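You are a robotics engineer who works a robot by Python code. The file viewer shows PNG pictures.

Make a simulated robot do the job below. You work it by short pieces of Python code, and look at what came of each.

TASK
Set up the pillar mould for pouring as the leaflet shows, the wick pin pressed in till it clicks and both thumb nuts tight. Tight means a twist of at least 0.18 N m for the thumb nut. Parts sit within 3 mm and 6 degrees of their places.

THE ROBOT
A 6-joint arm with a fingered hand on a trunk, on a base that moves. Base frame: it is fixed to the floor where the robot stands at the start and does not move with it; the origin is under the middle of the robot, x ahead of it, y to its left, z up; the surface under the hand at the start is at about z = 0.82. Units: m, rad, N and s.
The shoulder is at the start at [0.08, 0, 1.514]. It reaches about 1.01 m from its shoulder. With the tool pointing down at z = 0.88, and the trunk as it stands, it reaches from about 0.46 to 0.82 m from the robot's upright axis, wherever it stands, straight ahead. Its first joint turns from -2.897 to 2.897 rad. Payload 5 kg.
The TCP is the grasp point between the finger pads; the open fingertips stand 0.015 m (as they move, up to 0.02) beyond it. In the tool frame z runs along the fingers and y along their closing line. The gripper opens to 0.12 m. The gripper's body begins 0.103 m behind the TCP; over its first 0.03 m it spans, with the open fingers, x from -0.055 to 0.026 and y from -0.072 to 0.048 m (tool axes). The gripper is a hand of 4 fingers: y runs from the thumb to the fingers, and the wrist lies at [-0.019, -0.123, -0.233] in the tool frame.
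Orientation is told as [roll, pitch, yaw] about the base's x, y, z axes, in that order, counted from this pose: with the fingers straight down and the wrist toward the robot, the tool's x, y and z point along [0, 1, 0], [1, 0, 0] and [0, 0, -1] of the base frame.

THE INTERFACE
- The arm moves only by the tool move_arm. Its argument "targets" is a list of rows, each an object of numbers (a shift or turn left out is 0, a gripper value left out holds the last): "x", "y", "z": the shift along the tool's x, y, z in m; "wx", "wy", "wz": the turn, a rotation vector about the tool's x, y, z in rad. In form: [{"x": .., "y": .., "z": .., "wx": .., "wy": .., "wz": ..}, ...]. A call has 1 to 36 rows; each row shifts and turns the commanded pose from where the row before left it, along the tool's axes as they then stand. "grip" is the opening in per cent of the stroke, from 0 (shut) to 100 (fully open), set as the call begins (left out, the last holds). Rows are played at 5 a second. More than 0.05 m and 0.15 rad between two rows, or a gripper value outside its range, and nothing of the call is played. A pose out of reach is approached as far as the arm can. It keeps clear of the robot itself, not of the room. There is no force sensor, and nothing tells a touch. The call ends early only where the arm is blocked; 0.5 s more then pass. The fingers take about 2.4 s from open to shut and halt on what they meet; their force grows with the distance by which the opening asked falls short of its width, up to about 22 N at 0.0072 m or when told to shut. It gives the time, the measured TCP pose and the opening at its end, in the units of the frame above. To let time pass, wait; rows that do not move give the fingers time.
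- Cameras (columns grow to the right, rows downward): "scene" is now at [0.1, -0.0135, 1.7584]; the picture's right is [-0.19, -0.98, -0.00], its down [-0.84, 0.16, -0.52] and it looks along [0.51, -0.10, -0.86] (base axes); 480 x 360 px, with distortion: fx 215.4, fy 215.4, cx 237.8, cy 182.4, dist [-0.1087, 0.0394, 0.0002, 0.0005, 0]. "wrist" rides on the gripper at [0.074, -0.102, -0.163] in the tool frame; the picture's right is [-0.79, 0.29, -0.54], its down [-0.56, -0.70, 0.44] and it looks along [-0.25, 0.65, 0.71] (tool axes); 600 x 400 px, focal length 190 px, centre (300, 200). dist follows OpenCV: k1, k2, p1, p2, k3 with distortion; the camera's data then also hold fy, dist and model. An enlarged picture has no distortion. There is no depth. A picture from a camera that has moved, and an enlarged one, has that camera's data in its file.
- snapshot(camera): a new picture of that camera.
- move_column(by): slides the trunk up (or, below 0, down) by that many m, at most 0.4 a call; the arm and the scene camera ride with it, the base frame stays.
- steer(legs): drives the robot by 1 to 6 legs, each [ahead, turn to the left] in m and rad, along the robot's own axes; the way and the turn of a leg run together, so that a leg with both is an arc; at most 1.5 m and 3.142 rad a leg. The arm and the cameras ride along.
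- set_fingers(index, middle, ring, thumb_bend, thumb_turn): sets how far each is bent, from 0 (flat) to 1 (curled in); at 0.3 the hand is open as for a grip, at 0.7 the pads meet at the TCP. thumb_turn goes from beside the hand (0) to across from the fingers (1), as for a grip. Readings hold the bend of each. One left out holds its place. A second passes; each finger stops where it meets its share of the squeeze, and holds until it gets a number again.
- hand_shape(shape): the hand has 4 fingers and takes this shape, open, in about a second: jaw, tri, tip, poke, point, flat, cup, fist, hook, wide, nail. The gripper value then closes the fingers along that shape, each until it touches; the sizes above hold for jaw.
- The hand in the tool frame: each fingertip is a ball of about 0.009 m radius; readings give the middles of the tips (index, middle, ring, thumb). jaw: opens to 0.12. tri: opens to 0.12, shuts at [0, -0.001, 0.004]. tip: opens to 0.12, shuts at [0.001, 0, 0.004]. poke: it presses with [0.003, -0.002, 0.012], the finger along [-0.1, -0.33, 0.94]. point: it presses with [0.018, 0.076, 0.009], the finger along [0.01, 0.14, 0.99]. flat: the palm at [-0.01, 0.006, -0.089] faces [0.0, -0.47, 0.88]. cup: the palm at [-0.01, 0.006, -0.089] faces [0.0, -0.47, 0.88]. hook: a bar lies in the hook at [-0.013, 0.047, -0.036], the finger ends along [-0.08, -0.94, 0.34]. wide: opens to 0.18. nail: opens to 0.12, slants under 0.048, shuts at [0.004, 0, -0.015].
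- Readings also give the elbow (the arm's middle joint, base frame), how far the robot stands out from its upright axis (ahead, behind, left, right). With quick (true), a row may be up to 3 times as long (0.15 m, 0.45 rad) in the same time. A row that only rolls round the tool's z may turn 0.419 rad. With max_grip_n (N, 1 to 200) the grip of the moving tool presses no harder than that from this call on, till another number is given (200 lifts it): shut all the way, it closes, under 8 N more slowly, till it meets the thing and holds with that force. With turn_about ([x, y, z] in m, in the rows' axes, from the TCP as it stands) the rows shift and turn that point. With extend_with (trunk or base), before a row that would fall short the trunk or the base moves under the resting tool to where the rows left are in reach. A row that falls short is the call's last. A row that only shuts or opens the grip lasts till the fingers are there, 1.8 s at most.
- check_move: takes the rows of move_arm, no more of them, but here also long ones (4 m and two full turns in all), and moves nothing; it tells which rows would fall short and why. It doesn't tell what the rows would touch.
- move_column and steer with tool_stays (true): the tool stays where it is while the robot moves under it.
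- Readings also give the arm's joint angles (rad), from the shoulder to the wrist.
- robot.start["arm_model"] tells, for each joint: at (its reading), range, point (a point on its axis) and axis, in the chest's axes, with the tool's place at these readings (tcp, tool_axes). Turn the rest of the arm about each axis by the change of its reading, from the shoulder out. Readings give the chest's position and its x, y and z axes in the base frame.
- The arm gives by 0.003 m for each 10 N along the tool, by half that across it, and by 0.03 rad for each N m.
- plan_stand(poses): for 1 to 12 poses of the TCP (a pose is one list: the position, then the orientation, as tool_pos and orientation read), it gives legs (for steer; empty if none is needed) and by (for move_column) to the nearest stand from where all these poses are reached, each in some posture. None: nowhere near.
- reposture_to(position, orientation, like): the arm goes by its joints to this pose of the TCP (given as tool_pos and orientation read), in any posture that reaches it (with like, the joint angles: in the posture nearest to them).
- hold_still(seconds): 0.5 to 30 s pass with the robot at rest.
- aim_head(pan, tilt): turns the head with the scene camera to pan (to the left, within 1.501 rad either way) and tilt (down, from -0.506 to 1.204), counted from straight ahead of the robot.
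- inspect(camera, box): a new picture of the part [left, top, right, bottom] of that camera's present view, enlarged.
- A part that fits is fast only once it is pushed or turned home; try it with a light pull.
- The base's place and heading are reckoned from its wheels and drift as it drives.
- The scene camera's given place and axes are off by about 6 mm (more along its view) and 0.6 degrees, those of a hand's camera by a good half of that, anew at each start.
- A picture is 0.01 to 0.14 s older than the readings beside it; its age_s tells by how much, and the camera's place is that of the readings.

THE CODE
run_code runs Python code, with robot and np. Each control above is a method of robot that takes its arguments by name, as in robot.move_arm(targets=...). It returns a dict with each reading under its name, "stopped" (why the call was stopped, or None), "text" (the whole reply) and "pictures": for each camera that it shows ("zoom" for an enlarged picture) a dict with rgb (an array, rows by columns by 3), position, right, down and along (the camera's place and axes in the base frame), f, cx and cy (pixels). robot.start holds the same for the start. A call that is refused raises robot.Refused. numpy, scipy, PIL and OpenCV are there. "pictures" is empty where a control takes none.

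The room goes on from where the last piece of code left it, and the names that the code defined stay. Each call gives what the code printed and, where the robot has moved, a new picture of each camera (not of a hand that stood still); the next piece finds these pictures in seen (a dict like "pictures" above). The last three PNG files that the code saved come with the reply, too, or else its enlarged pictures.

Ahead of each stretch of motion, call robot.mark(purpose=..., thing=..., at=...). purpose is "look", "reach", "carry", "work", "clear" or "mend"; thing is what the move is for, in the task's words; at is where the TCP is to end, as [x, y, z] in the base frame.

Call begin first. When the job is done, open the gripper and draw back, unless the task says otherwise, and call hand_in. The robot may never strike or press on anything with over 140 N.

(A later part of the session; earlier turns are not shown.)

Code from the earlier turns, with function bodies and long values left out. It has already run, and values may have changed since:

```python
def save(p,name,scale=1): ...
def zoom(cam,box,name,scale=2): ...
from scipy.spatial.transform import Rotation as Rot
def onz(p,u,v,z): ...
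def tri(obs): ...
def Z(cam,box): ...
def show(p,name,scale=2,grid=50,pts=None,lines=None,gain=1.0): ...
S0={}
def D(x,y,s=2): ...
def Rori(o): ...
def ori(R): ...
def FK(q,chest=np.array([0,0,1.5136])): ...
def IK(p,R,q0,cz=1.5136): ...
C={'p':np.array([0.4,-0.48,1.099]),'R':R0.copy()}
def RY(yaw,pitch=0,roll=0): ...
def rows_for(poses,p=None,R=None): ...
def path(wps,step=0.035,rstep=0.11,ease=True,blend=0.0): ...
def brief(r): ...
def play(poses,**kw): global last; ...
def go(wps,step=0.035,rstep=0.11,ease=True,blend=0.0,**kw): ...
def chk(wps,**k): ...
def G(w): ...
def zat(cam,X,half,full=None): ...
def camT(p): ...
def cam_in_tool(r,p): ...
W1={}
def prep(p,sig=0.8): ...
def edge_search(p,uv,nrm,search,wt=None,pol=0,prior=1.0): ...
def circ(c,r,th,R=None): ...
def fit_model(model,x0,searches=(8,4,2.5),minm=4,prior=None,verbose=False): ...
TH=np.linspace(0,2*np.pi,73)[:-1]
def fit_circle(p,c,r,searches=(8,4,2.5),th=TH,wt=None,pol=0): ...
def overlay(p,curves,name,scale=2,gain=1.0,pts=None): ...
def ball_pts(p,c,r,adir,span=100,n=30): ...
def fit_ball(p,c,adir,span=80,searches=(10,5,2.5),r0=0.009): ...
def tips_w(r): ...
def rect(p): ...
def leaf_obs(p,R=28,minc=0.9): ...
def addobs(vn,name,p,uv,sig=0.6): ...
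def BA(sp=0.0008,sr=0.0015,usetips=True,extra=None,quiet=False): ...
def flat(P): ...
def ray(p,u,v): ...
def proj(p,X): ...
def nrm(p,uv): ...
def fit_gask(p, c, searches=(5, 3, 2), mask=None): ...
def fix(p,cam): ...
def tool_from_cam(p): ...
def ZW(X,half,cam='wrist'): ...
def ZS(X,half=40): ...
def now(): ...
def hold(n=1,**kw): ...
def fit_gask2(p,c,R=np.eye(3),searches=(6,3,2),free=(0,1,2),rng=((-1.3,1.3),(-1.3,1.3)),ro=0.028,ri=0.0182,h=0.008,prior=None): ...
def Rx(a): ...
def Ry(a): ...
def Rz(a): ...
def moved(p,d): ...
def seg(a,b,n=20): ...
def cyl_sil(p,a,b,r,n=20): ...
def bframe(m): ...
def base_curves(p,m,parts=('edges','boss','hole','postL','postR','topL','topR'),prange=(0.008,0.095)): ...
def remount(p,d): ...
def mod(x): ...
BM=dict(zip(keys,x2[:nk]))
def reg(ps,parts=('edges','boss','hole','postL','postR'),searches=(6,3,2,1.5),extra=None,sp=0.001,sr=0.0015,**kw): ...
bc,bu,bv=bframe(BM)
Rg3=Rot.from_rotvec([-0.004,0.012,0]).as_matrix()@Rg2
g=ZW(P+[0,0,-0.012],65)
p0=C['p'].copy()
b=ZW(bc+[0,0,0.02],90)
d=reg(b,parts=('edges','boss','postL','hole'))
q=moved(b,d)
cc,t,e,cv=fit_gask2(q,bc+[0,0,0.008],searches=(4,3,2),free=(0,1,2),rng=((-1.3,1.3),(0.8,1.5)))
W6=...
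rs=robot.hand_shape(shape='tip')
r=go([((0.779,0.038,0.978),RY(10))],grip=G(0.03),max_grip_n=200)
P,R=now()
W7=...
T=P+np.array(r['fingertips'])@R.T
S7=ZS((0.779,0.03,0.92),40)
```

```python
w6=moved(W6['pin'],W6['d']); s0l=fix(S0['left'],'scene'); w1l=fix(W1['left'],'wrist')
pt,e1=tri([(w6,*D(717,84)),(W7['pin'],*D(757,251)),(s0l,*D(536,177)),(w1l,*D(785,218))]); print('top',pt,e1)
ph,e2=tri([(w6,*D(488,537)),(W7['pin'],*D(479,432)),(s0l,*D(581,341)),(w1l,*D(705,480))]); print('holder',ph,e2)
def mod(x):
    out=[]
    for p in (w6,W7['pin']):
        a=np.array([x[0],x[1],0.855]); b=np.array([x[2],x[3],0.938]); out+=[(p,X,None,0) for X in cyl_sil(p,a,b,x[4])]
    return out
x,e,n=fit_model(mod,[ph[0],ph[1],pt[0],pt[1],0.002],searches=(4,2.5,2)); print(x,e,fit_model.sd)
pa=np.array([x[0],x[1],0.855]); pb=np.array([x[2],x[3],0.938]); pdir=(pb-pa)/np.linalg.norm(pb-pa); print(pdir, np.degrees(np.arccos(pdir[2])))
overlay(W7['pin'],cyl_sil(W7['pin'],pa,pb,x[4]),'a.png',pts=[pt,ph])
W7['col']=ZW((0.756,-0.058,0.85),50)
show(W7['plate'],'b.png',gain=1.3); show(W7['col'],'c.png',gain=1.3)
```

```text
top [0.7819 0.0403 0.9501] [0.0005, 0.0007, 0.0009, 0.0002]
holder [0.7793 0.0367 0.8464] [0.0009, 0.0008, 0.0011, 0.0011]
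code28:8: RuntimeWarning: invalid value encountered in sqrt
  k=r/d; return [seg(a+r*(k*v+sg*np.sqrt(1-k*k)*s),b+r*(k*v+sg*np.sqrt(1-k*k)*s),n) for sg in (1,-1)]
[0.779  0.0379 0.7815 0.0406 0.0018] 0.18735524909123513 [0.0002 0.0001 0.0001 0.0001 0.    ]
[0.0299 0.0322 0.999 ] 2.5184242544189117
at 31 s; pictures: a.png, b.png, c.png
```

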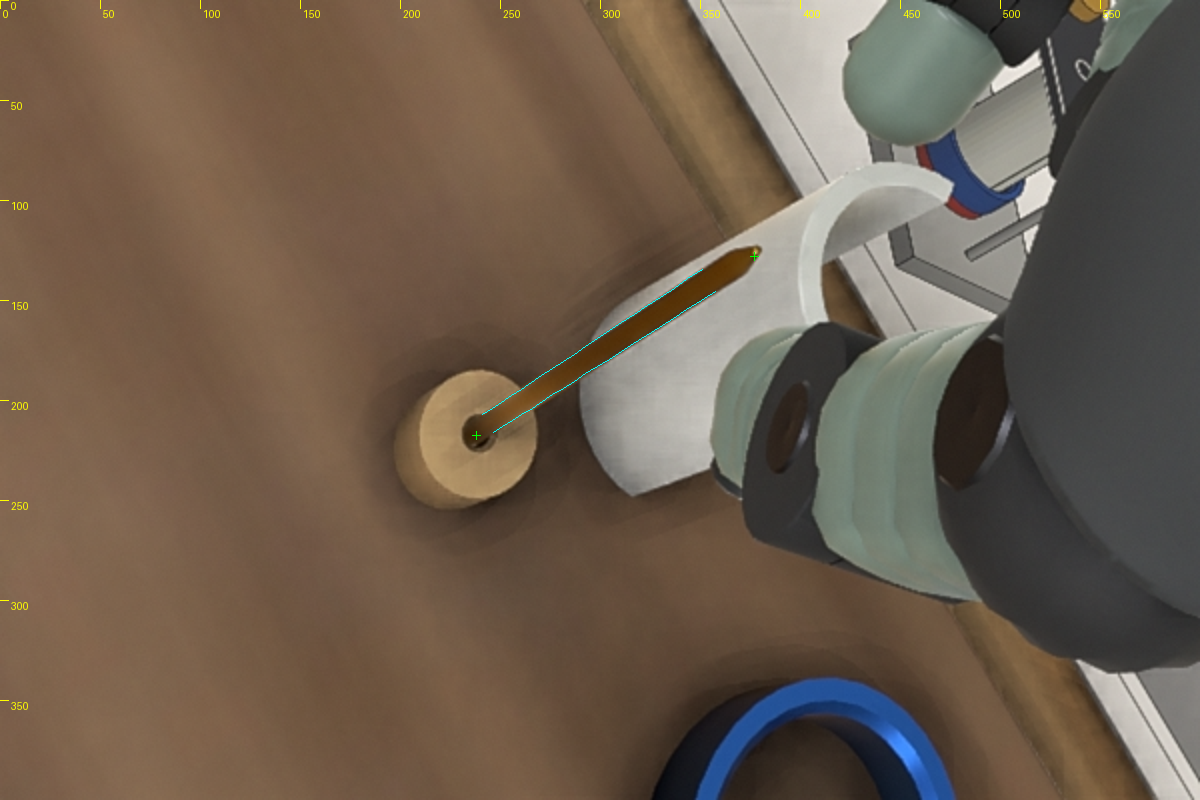

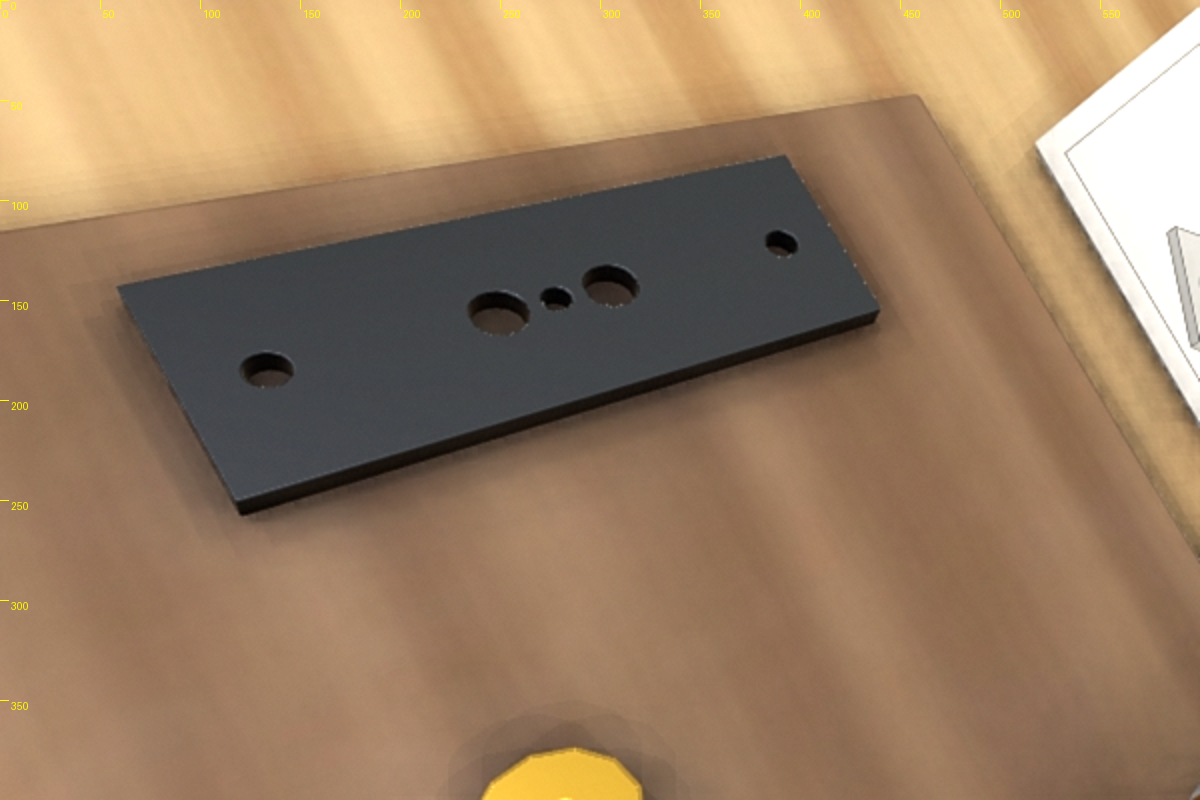

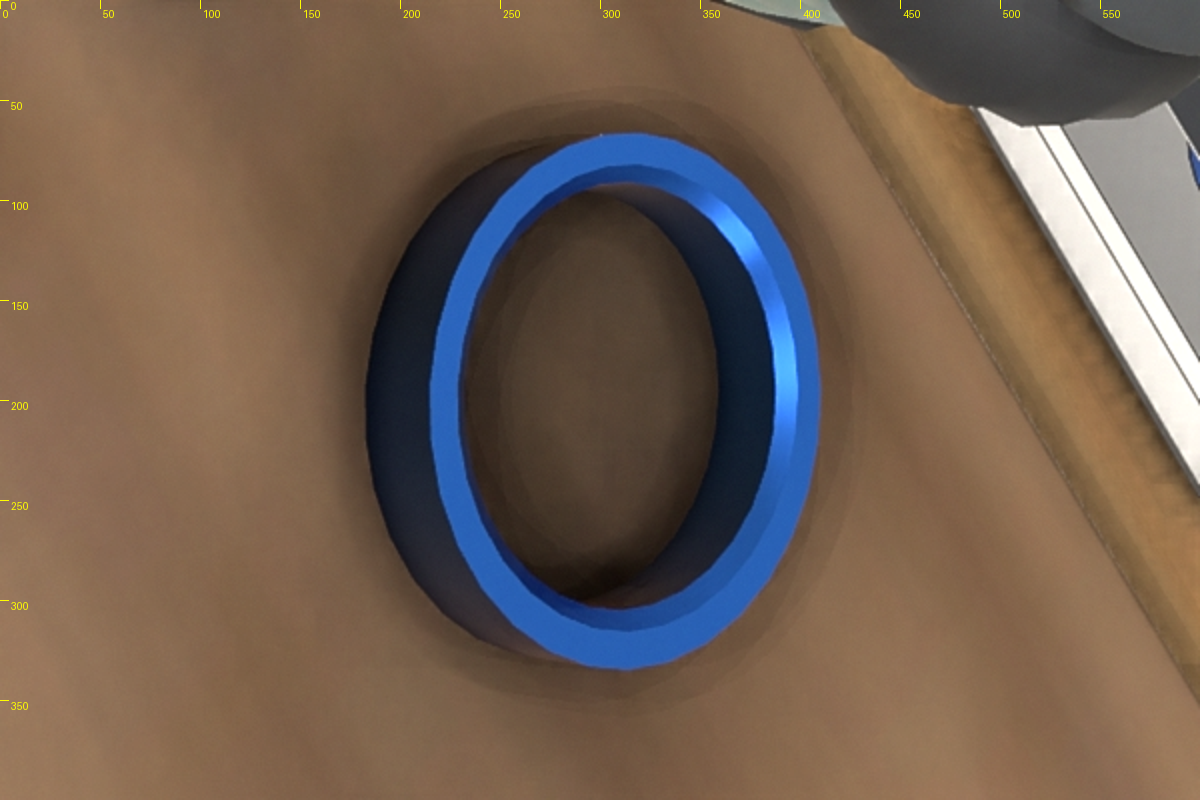

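```python
def align(R,zdir):
    a=R[:,2]; b=np.array(zdir)/np.linalg.norm(zdir); v=np.cross(a,b); s=np.linalg.norm(v)
    return Rot.from_rotvec(v/(s+1e-12)*np.arctan2(s,a@b)).as_matrix()@R
Rp=align(RY(10),-pdir)
gp=pa+pdir*(0.933-0.855)/pdir[2]
err=P-C['p']
tcp=gp-Rp@[0.0008,-0.0005,0.0045]
r=go([(tcp-err*[0.8,0.8,0.6],Rp)],step=0.014)
P,R=now(); T=P+np.array(r['fingertips'])@R.T
g=ZW((0.780,0.038,0.905),60)
def mod(x):
    return [(g,X+np.array([x[0],x[1],0]),None,0) for X in cyl_sil(g,pa,pa+pdir*0.06,0.0018)]
x,e,n=fit_model(mod,[0,0],searches=(8,4,2),prior=(np.zeros(2),np.array([.002,.002]))); print(x,e)
print('pin in tool',R.T@(gp+[x[0],x[1],0]-P))
overlay(g,[seg(pa,pt)],'a.png',pts=list(T)+[pt,ph,gp])
```

```text
t 32.7 stopped None 
 pos [0.7815 0.0405 0.9384] cmd [0.7805 0.041  0.9381] ori [-1.66  1.78  9.85] cmd [-1.52  2.01  9.97] 
 w 0.0294 bend [0.59, 0.93, 0.95, 0.6, 1.0] q [-0.014, 0.559, 0.0, 1.087, 0.079, -1.037, -0.187] chest [-0.0004, -0.0003, 1.513] 
 tips [[0.0014, 0.0238, 0.0052], [-0.0104, -0.0039, -0.0545], [-0.0322, -0.0082, -0.0662], [0.0006, -0.0248, 0.0038]]
 true~ [0.7809 0.04   0.938 ] [-1.58  1.91  9.68]  err [ 0.4229 -1.0438 -0.164 ]
[-0.0024  0.0025] 0.39569432378939406
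pin in tool [ 0.0033 -0.0013  0.0049]
at 33 s; pictures: scene, wrist, a.png
```

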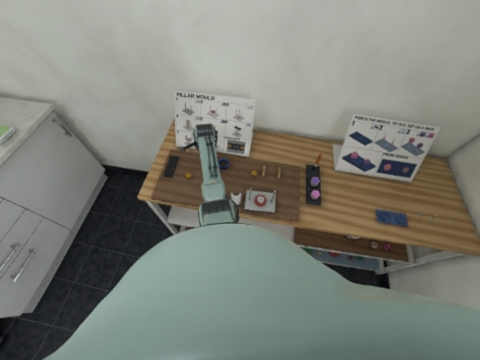

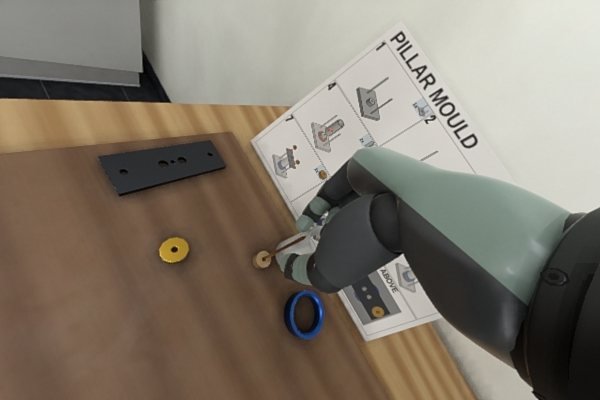

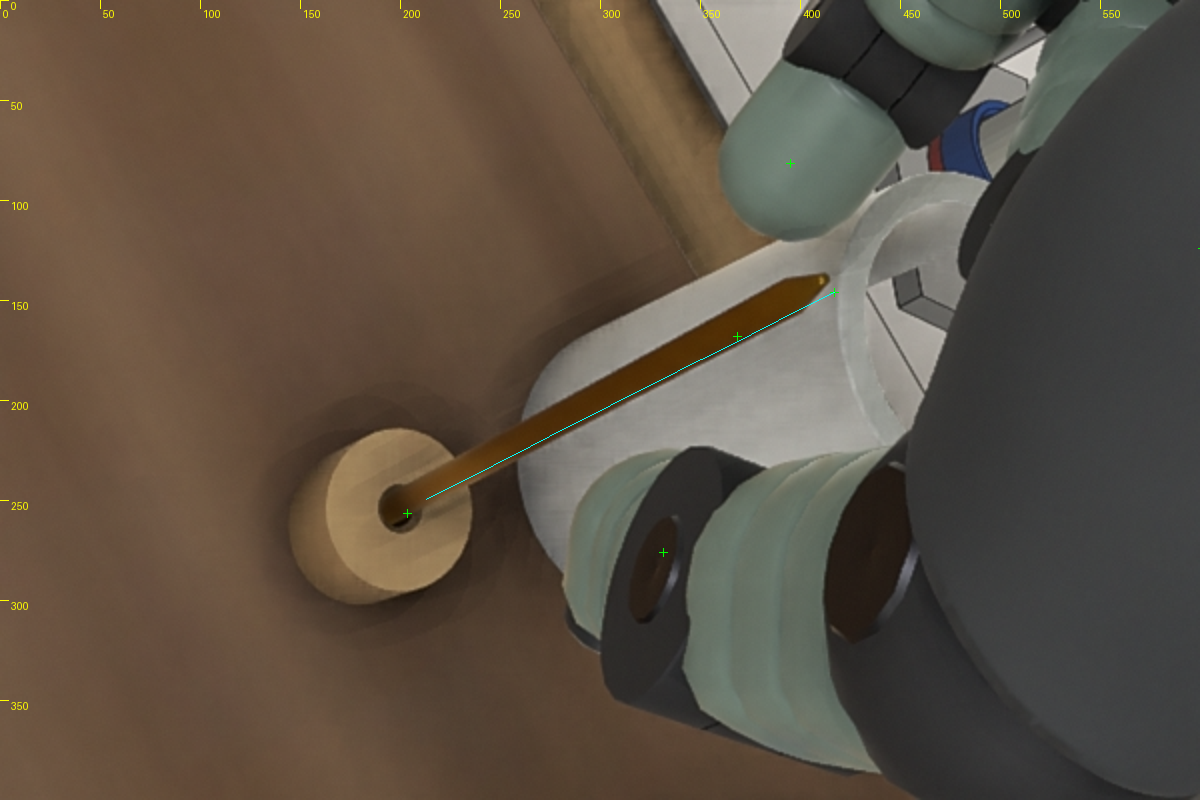

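```python
t2=onz(g,*D(822,280),0.9501); h2=onz(g,*D(400,508),0.8464); print(t2-pt,h2-ph)
t1=onz(W7['pin'],*D(756,251),0.9501); print(t1-pt)
gp2=t2-pdir*(0.9501-0.933); print('pin in tool',R.T@(gp2-P))
gi=ZW(T[0],50)
c,rr_,e=fit_ball(gi,T[0],R@np.array([0,-0.3,1.]),span=80,searches=(8,4,2)); print('index seen-read',R.T@(c-T[0]),rr_,e)
print('pin top from two close views',tri([(W7['pin'],*D(756,251)),(g,*D(822,280))]))
```

```text
[0.     0.0018 0.    ] [-0.0001  0.0014 -0.    ]
[0.0007 0.0003 0.    ]
pin in tool [0.0016 0.0009 0.0049]
index seen-read [-0.0002 -0.0002  0.    ] 0.00854090165667158 0.21248392291269014
pin top from two close views (array([0.7887, 0.038 , 0.9405]), [0.0003, 0.0003])
at 33 s; pictures: 175_zoom.png
```

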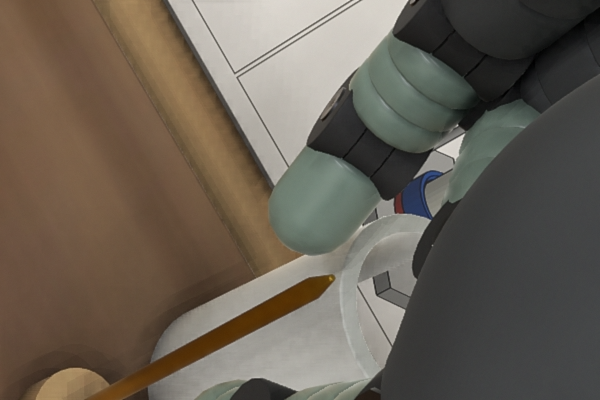

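```python
r=hold(1,grip=0,max_grip_n=200)
P,R=now(); T=P+np.array(r['fingertips'])@R.T
g=ZW((0.780,0.038,0.905),60)
overlay(g,[seg(h2,t2)],'a.png',pts=list(T)+[h2,t2])
```

```text
t 34.6 stopped None 
 pos [0.7814 0.0401 0.9392] cmd [0.7805 0.041  0.9381] ori [-1.66  1.78  9.8 ] cmd [-1.52  2.01  9.97] 
 w 0.0001 bend [0.7, 0.96, 0.98, 0.7, 1.0] q [-0.014, 0.559, 0.0, 1.087, 0.079, -1.037, -0.187] chest [-0.0003, -0.0006, 1.513] 
 tips [[0.0049, 0.0029, 0.0051], [-0.0109, -0.0051, -0.0617], [-0.0331, -0.0081, -0.0712], [-0.0016, -0.0056, 0.0028]]
 true~ [0.7813 0.0401 0.9383] [-1.61  1.85  9.86]  err [ 0.7955 -0.9562  0.1994]
at 35 s; pictures: scene, wrist, a.png
```

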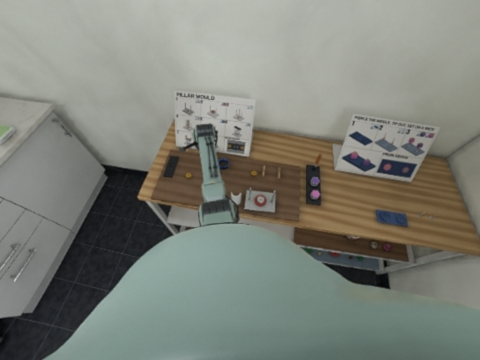

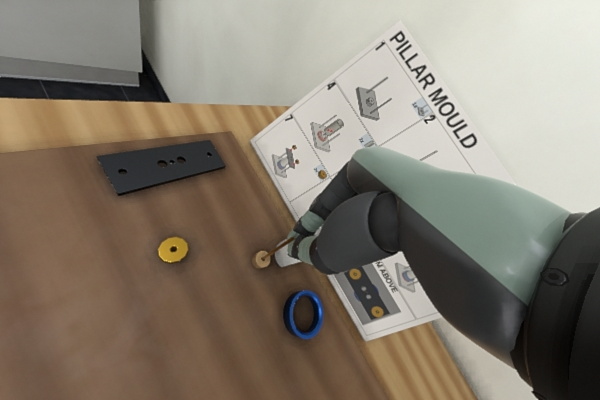

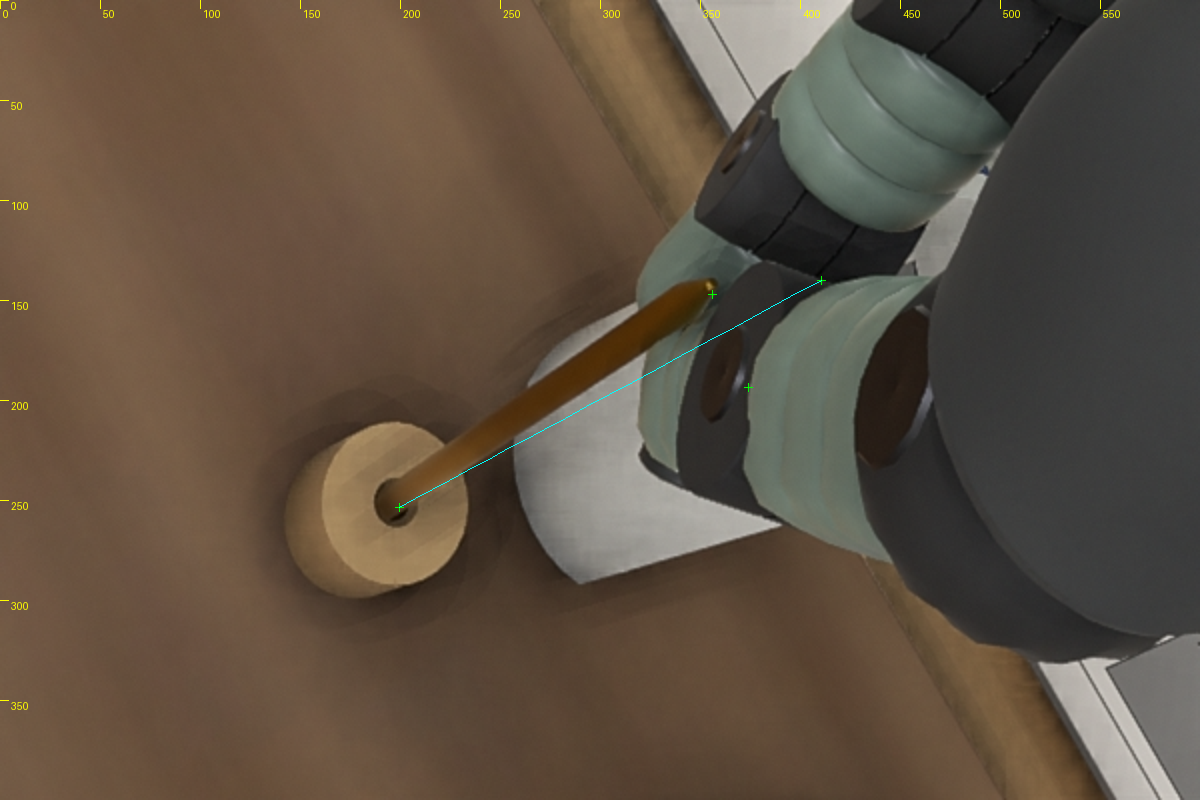

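```python
t3=onz(g,*D(711,286),0.9495); print('pin top now',t3,R.T@(t3-P), 'holder',onz(g,*D(396,502),0.8464)-h2)
robot.mark(purpose='mend',thing='wick pin',at=[0.781,0.040,0.938])
r=hold(1,grip=G(0.016))
robot.hold_still(seconds=0.7)
P,R=now(); T=P+np.array(r['fingertips'])@R.T
g=ZW((0.780,0.038,0.905),60)
overlay(g,[seg(h2,t2)],'a.png',pts=list(T)+[h2,t2])
```

```text
pin top now [0.773  0.0514 0.9495] [ 0.0123 -0.0066 -0.0113] holder [0.0003 0.0008 0.    ]
t 35.6 stopped None 
 pos [0.7812 0.0408 0.9393] cmd [0.7805 0.041  0.9381] ori [-1.66  1.78  9.85] cmd [-1.52  2.01  9.97] 
 w 0.016 bend [0.64, 0.93, 0.95, 0.65, 1.0] q [-0.014, 0.557, 0.0, 1.087, 0.079, -1.037, -0.187] chest [-0.0004, -0.0004, 1.513] 
 tips [[0.0017, 0.0164, 0.004], [-0.01, -0.0042, -0.0554], [-0.0321, -0.0083, -0.0655], [-0.0001, -0.0176, 0.0032]]
 true~ [0.7809 0.0406 0.9382] [-1.61  1.88  9.88]  err [ 0.4341 -0.4001  0.0317]
at 36 s; pictures: scene, wrist, a.png
```

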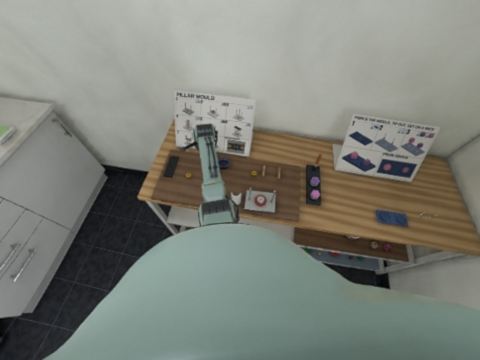

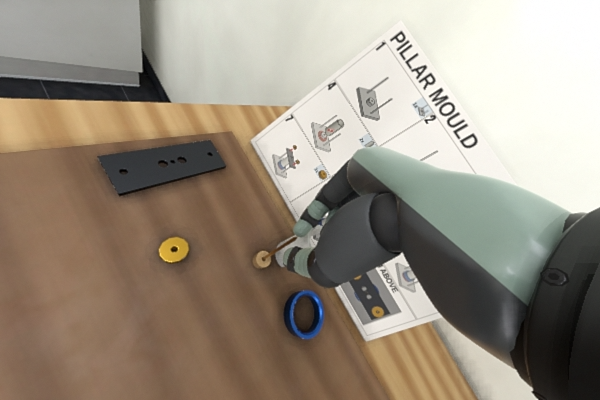

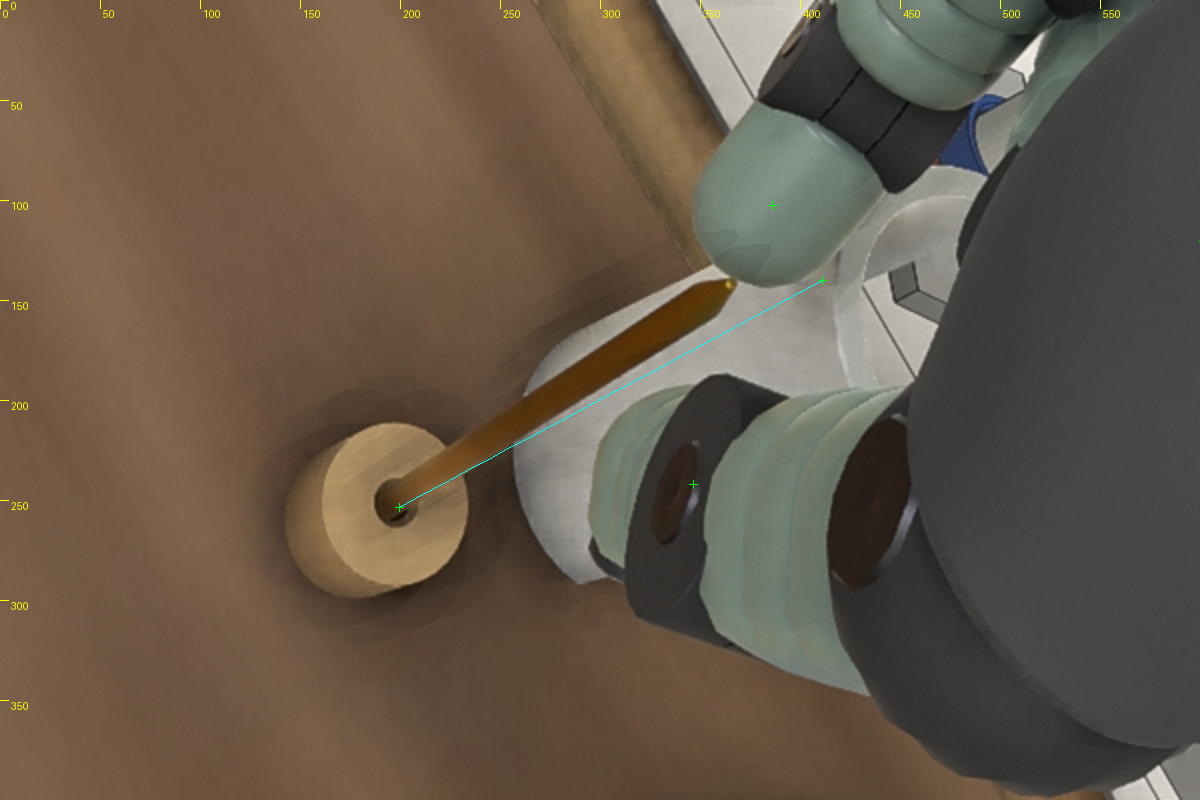

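```python
t3=onz(g,*D(731,284),0.9493); 
def pin_line(p,a0,b0,za,zb,r=0.0018,searches=(5,3,2),prior=None):
    def mod(x): return [(p,X,None,0) for X in cyl_sil(p,np.array([x[0],x[1],za]),np.array([x[2],x[3],zb]),r)]
    x0=np.array([a0[0],a0[1],b0[0],b0[1]])
    x,e,n=fit_model(mod,x0,searches,prior=(x0,np.array(prior or [0.0005]*4)))
    return np.array([x[0],x[1],za]),np.array([x[2],x[3],zb]),e
hb=onz(g,*D(397,499),0.8464)
pdir=(t3-hb)/np.linalg.norm(t3-hb); print(t3,hb,pdir,np.degrees(np.arccos(pdir[2])))
gp=t3-pdir*(0.9493-0.932)/pdir[2]; print('pin in tool',R.T@(gp-P))
Rp=align(RY(10),-pdir)
err=P-C['p']
tcp=gp-Rp@[0.0008,-0.0006,0.004]
r=go([(tcp-err,Rp)],step=0.004,rstep=0.04,grip=G(0.010))
P,R=now(); T=P+np.array(r['fingertips'])@R.T
g=ZW(P+R@[0,0,0.02],50)
overlay(g,[seg(hb,t3),seg(T[0],T[3])],'a.png',pts=list(T)+[hb,t3,gp],gain=1.3)
```

```text
[0.7747 0.0498 0.9493] [0.7799 0.0391 0.8464] [-0.0501  0.1041  0.9933] 6.633885117394435
pin in tool [ 0.0084 -0.0037  0.0061]
t 37.8 stopped None 
 pos [0.7772 0.048  0.9363] cmd [0.7757 0.0482 0.936 ] ori [-6.42 -1.89 10.26] cmd [-6.39 -1.79 10.1 ] 
 w 0.0076 bend [0.65, 0.93, 0.95, 0.67, 1.0] q [-0.056, 0.49, 0.0, 1.168, -0.014, -0.974, -0.154] chest [-0.0005, -0.0004, 1.513] 
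 tips [[0.0019, 0.014, 0.0059], [-0.01, -0.0042, -0.0554], [-0.034, -0.008, -0.0659], [0.0007, -0.0156, 0.0034]]
 true~ [0.7764 0.0478 0.9343] [-6.32 -1.95 10.11]  err [ 0.7147 -0.4074 -1.7638]
at 38 s; pictures: scene, wrist, a.png
```

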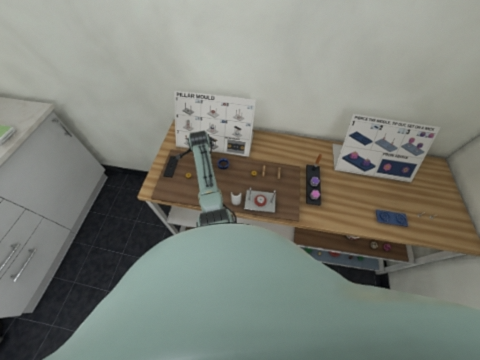

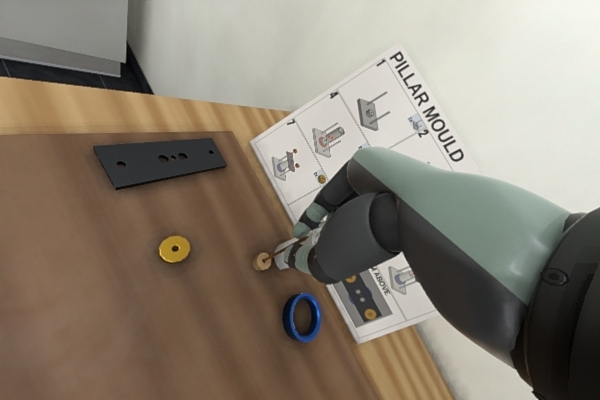

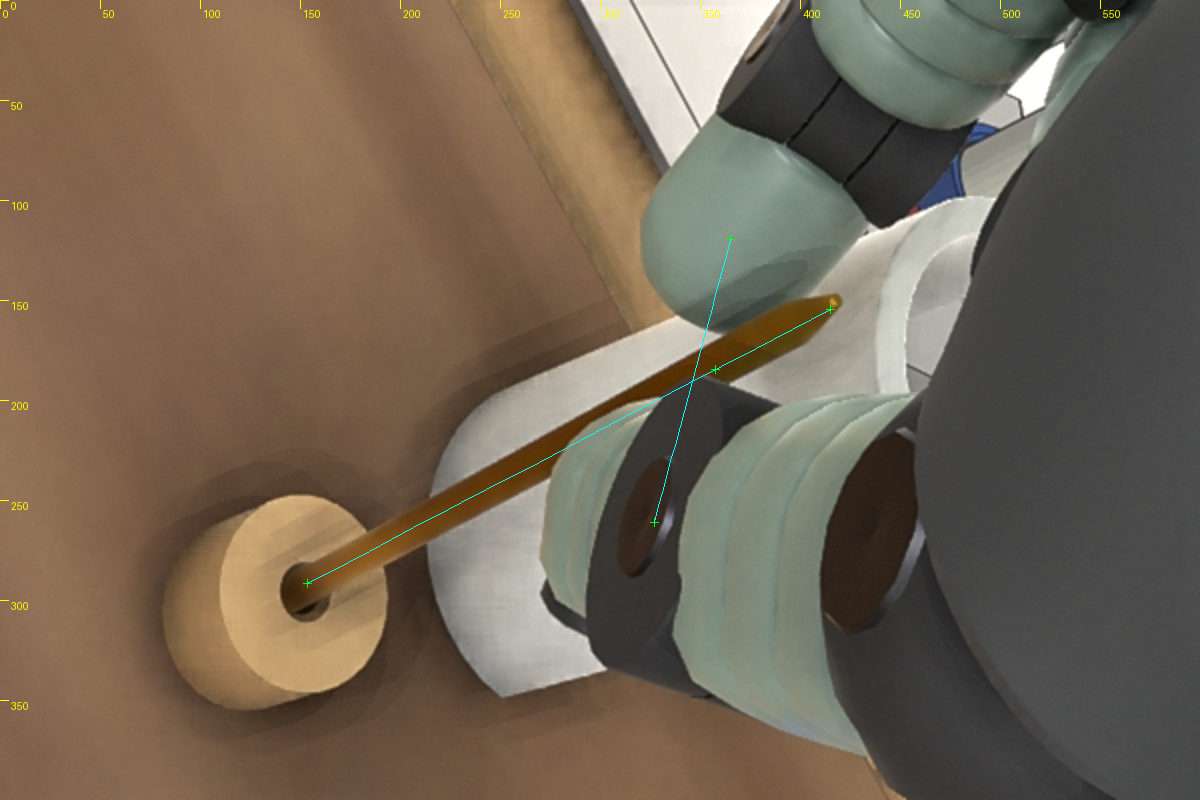

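```python
s=ZS(P+[0,0,-0.02],20); overlay(s,[seg(hb,t3),seg(T[0],T[3])],'a.png',pts=list(T)+[hb,t3,gp],gain=1.3)
t4=onz(g,*D(834,301),0.9493+(P-C['p'])[2]); print(R.T@(t4-pdir*0.0174-P))
a,b,e=pin_line(g,hb,t3,0.855,0.94); print(a,b,e)
for rr_ in (0.0018,):
    def mod(x): return [(g,X,None,0) for X in cyl_sil(g,a+np.r_[x[0],x[1],0],a+(b-a)*0.6+np.r_[x[2],x[3],0],x[4])]
    print(fit_model(mod,[0,0,0,0,0.0018],(3,2),prior=(np.array([0,0,0,0,0.0018]),np.array([.0005]*4+[.01]))))
```

```text
[-0.0005  0.0015  0.0042]
[0.7799 0.0398 0.855 ] [0.7741 0.0499 0.94  ] 0.3833565396663182
(array([-0.    , -0.    , -0.    , -0.    ,  0.0019]), 0.10440487678211326, 44)
at 38 s; pictures: a.png
```

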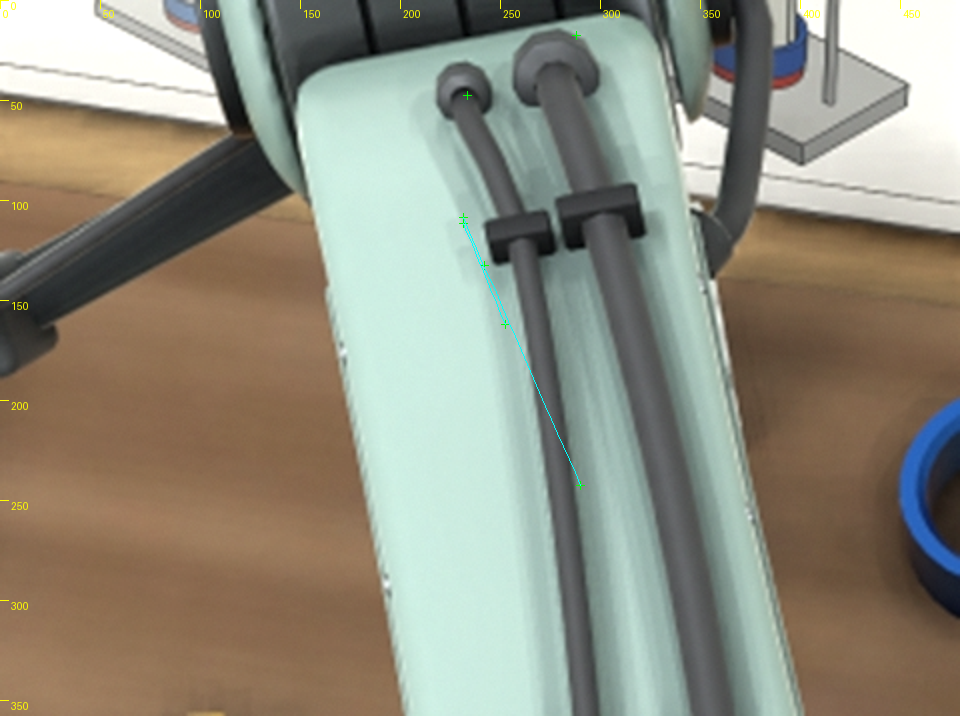

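```python
r=hold(1,grip=G(0.0015))
P,R=now(); T=P+np.array(r['fingertips'])@R.T
g=ZW(P+R@[0,0,0.02],50)
overlay(g,[seg(T[0],T[3])],'a.png',pts=list(T)+[hb,t3,gp],gain=1.3)
```

```text
t 38.7 stopped None 
 pos [0.777  0.0481 0.9365] cmd [0.7757 0.0482 0.936 ] ori [-6.42 -1.89 10.26] cmd [-6.39 -1.79 10.1 ] 
 w 0.0001 bend [0.72, 0.95, 0.97, 0.72, 1.0] q [-0.056, 0.49, 0.0, 1.171, -0.014, -0.974, -0.155] chest [-0.0003, -0.0004, 1.513] 
 tips [[0.0095, -0.0019, 0.0029], [-0.0111, -0.0047, -0.059], [-0.0329, -0.0077, -0.0669], [-0.0002, -0.0045, 0.0009]]
 true~ [0.7762 0.0479 0.9346] [-6.32 -1.93 10.13]  err [ 0.5022 -0.2598 -1.4957]
at 39 s; pictures: scene, wrist, a.png
```

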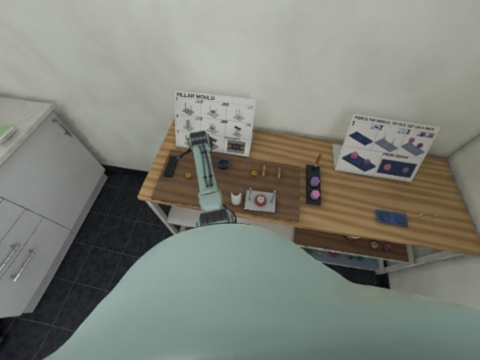

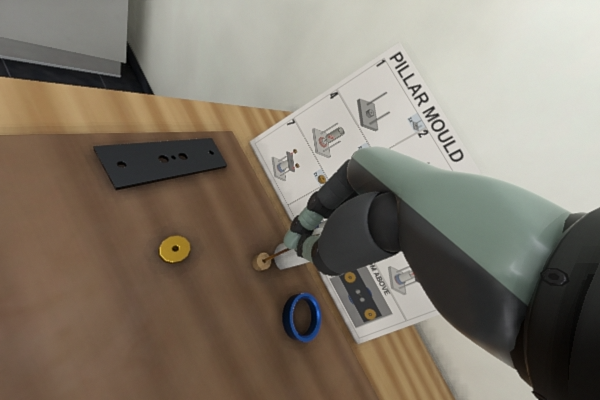

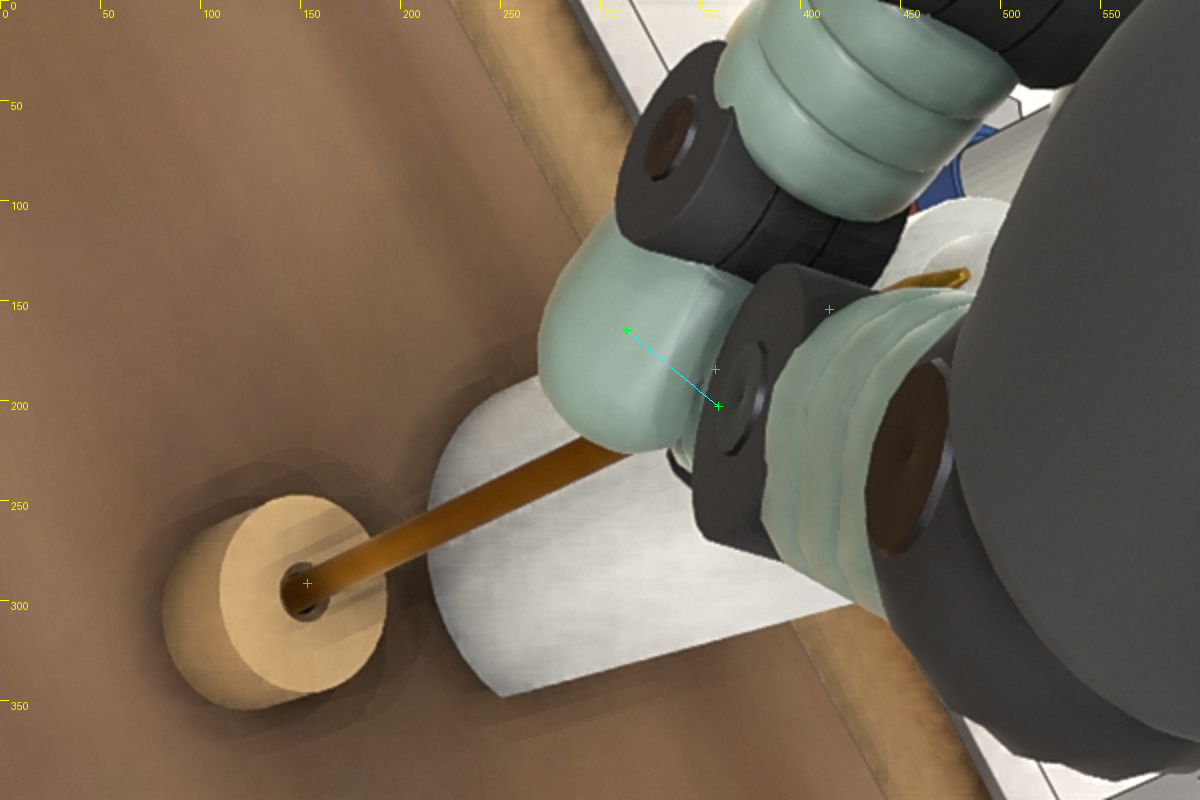

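```python
t3=onz(g,*D(965,273),0.9485); print('pin top now',t3,R.T@(t3-P))
rs=robot.set_fingers(index=0.62,thumb_bend=0.62); brief(rs); r=rs
P,R=now(); T=P+np.array(r['fingertips'])@R.T
g=ZW(P+R@[0,0,0.02],50)
overlay(g,[seg(T[0],T[3])],'a.png',pts=list(T),gain=1.3)
```

```text
pin top now [0.7899 0.0392 0.9485] [-0.0125  0.0124 -0.0122]
t 40.1 stopped None 
 pos [0.7769 0.0481 0.9366] cmd [0.7757 0.0482 0.936 ] ori [-6.42 -1.89 10.26] cmd [-6.39 -1.79 10.1 ] 
 w 0.0205 bend [0.69, 0.97, 0.99, 0.62, 1.0] q [-0.056, 0.49, 0.0, 1.171, -0.014, -0.976, -0.155] chest [-0.0004, -0.0004, 1.513] 
 tips [[0.0071, 0.0125, 0.0042], [-0.0109, -0.0053, -0.0631], [-0.0333, -0.0081, -0.074], [-0.0027, -0.0214, 0.0029]]
 true~ [0.7762 0.0479 0.9346] [-6.32 -1.93 10.13]  err [ 0.498  -0.28   -1.4713]
at 40 s; pictures: scene, wrist, a.png
```

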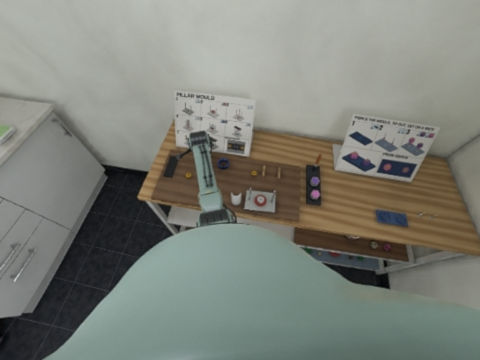

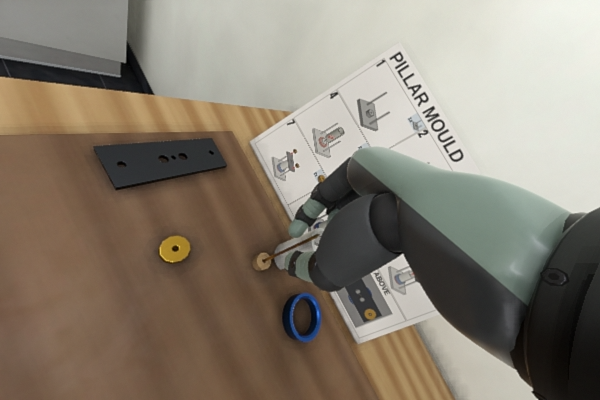

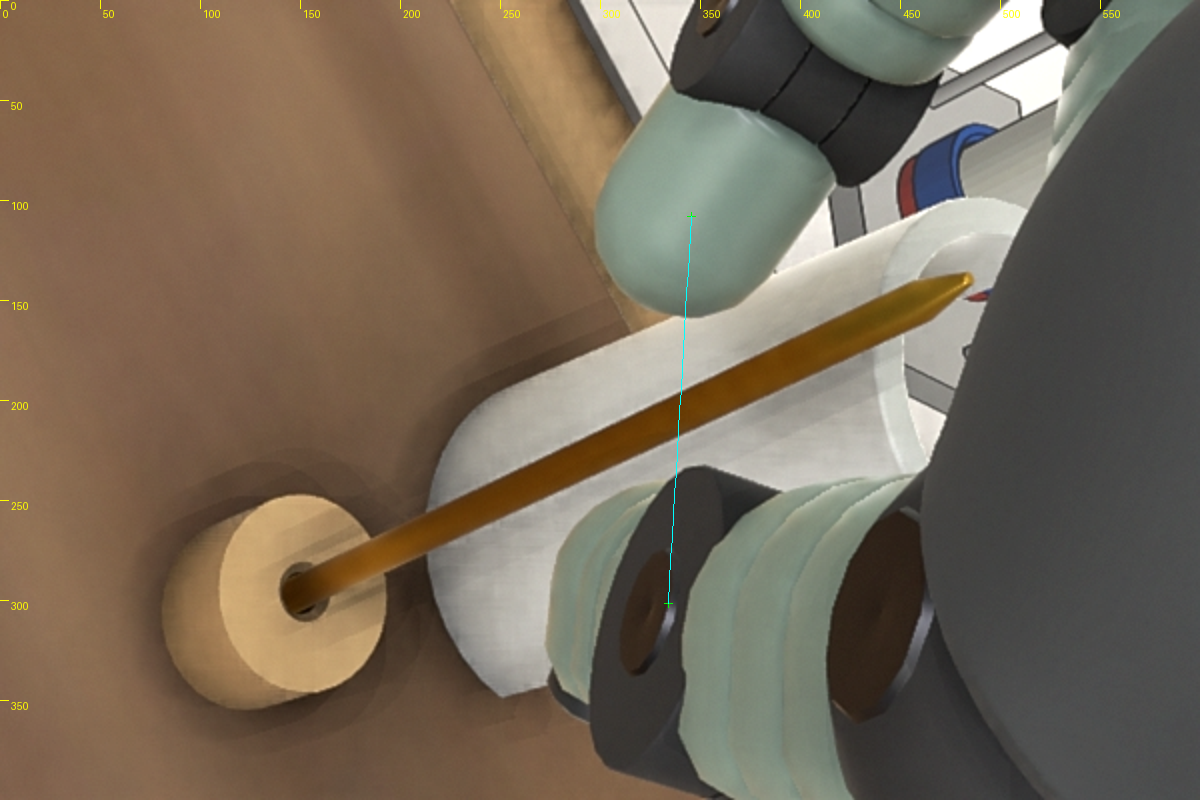

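```python
rs=robot.set_fingers(index=0.61,thumb_turn=0.93); brief(rs); r=rs
P,R=now(); T=P+np.array(r['fingertips'])@R.T
g=ZW(P+R@[0,0,0.02],50)
overlay(g,[seg(T[0],T[3])],'a.png',pts=list(T),gain=1.3)
```

```text
t 41.0 stopped None 
 pos [0.7769 0.0481 0.9366] cmd [0.7757 0.0482 0.936 ] ori [-6.42 -1.89 10.26] cmd [-6.39 -1.79 10.1 ] 
 w 0.0309 bend [0.61, 0.97, 0.99, 0.62, 0.96] q [-0.056, 0.49, 0.0, 1.171, -0.014, -0.976, -0.155] chest [-0.0004, -0.0004, 1.513] 
 tips [[0.0083, 0.0217, 0.0048], [-0.0109, -0.0053, -0.0631], [-0.0333, -0.0081, -0.074], [0.0113, -0.0235, 0.0038]]
 true~ [0.7762 0.0478 0.9346] [-6.32 -1.94 10.13]  err [ 0.5184 -0.38   -1.4756]
at 41 s; pictures: scene, wrist, a.png
```

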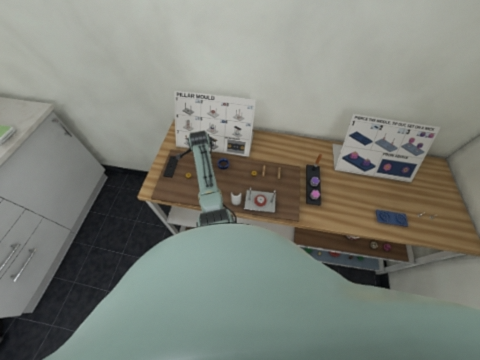

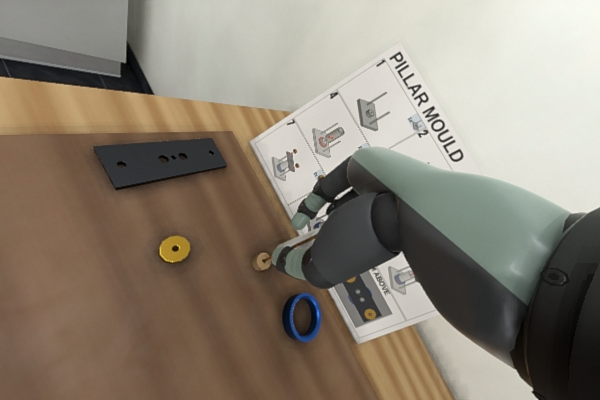

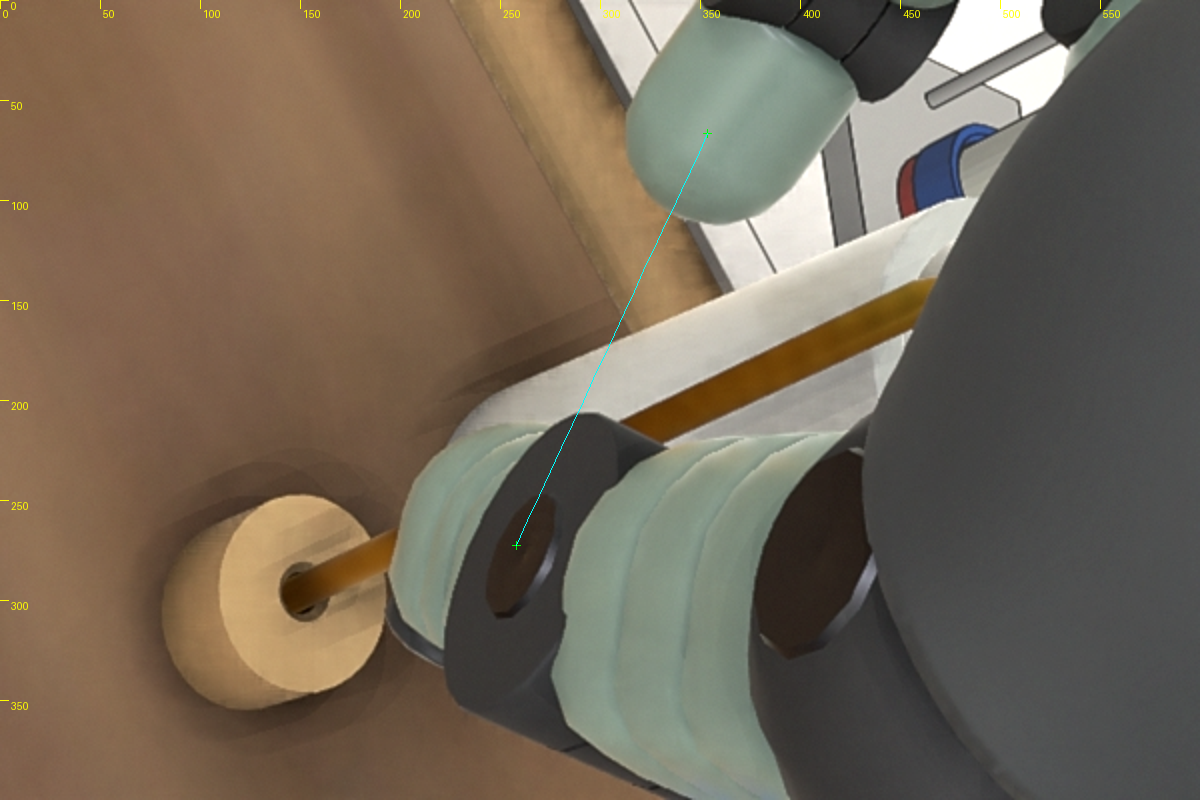

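```python
t3=onz(g,*D(968,278),0.948); hb=onz(g,*D(303,592),0.8452)
pdir=(t3-hb)/np.linalg.norm(t3-hb); print(t3,hb,pdir,np.degrees(np.arccos(pdir[2])))
gp=t3-pdir*0.018
Rp=align(RY(10),-pdir)
err=P-C['p']
tcp=gp-Rp@[0.008,-0.0005,0.004]
r=go([(tcp-err,Rp)],step=0.008,rstep=0.06,max_grip_n=5)
rs=robot.set_fingers(index=0.66,thumb_bend=0.66,thumb_turn=0.95); brief(rs); r=rs
P,R=now(); T=P+np.array(r['fingertips'])@R.T
g=ZW(P+R@[0,0,0.02],50)
overlay(g,[seg(T[0],T[3])],'a.png',pts=list(T)+[t3,hb,gp],gain=1.3)
```

```text
[0.7903 0.0382 0.948 ] [0.7794 0.0384 0.8452] [ 0.1054 -0.0017  0.9944] 6.048750819632308
t 42.3 stopped None 
 pos [0.7904 0.0307 0.9357] cmd [0.7902 0.0308 0.9353] ori [ 0.97  6.02 10.2 ] cmd [ 1.15  5.94 10.06] 
 w 0.0309 bend [0.61, 0.97, 0.99, 0.62, 0.96] q [0.014, 0.653, 0.0, 0.93, 0.127, -1.056, -0.218] chest [-0.0002, -0.0006, 1.513] 
 tips [[0.0083, 0.0217, 0.0048], [-0.0109, -0.0053, -0.0631], [-0.0333, -0.0081, -0.074], [0.0113, -0.0235, 0.0038]]
t 43.6 stopped None 
 pos [0.7903 0.0298 0.9346] cmd [0.7902 0.0308 0.9353] ori [ 0.97  6.02 10.08] cmd [ 1.15  5.94 10.06] 
 w 0.0188 bend [0.65, 0.97, 0.99, 0.66, 0.98] q [0.016, 0.651, 0.0, 0.934, 0.127, -1.056, -0.22] chest [-0.0004, -0.0004, 1.513] 
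 tips [[0.0078, 0.0173, 0.0052], [-0.0109, -0.0053, -0.0631], [-0.0333, -0.0081, -0.074], [0.0076, -0.0163, 0.0038]]
 true~ [0.7905 0.0295 0.9351] [ 0.88  5.93 10.08]  err [ 0.2862 -1.323  -0.2372]
at 44 s; pictures: scene, wrist, a.png
```

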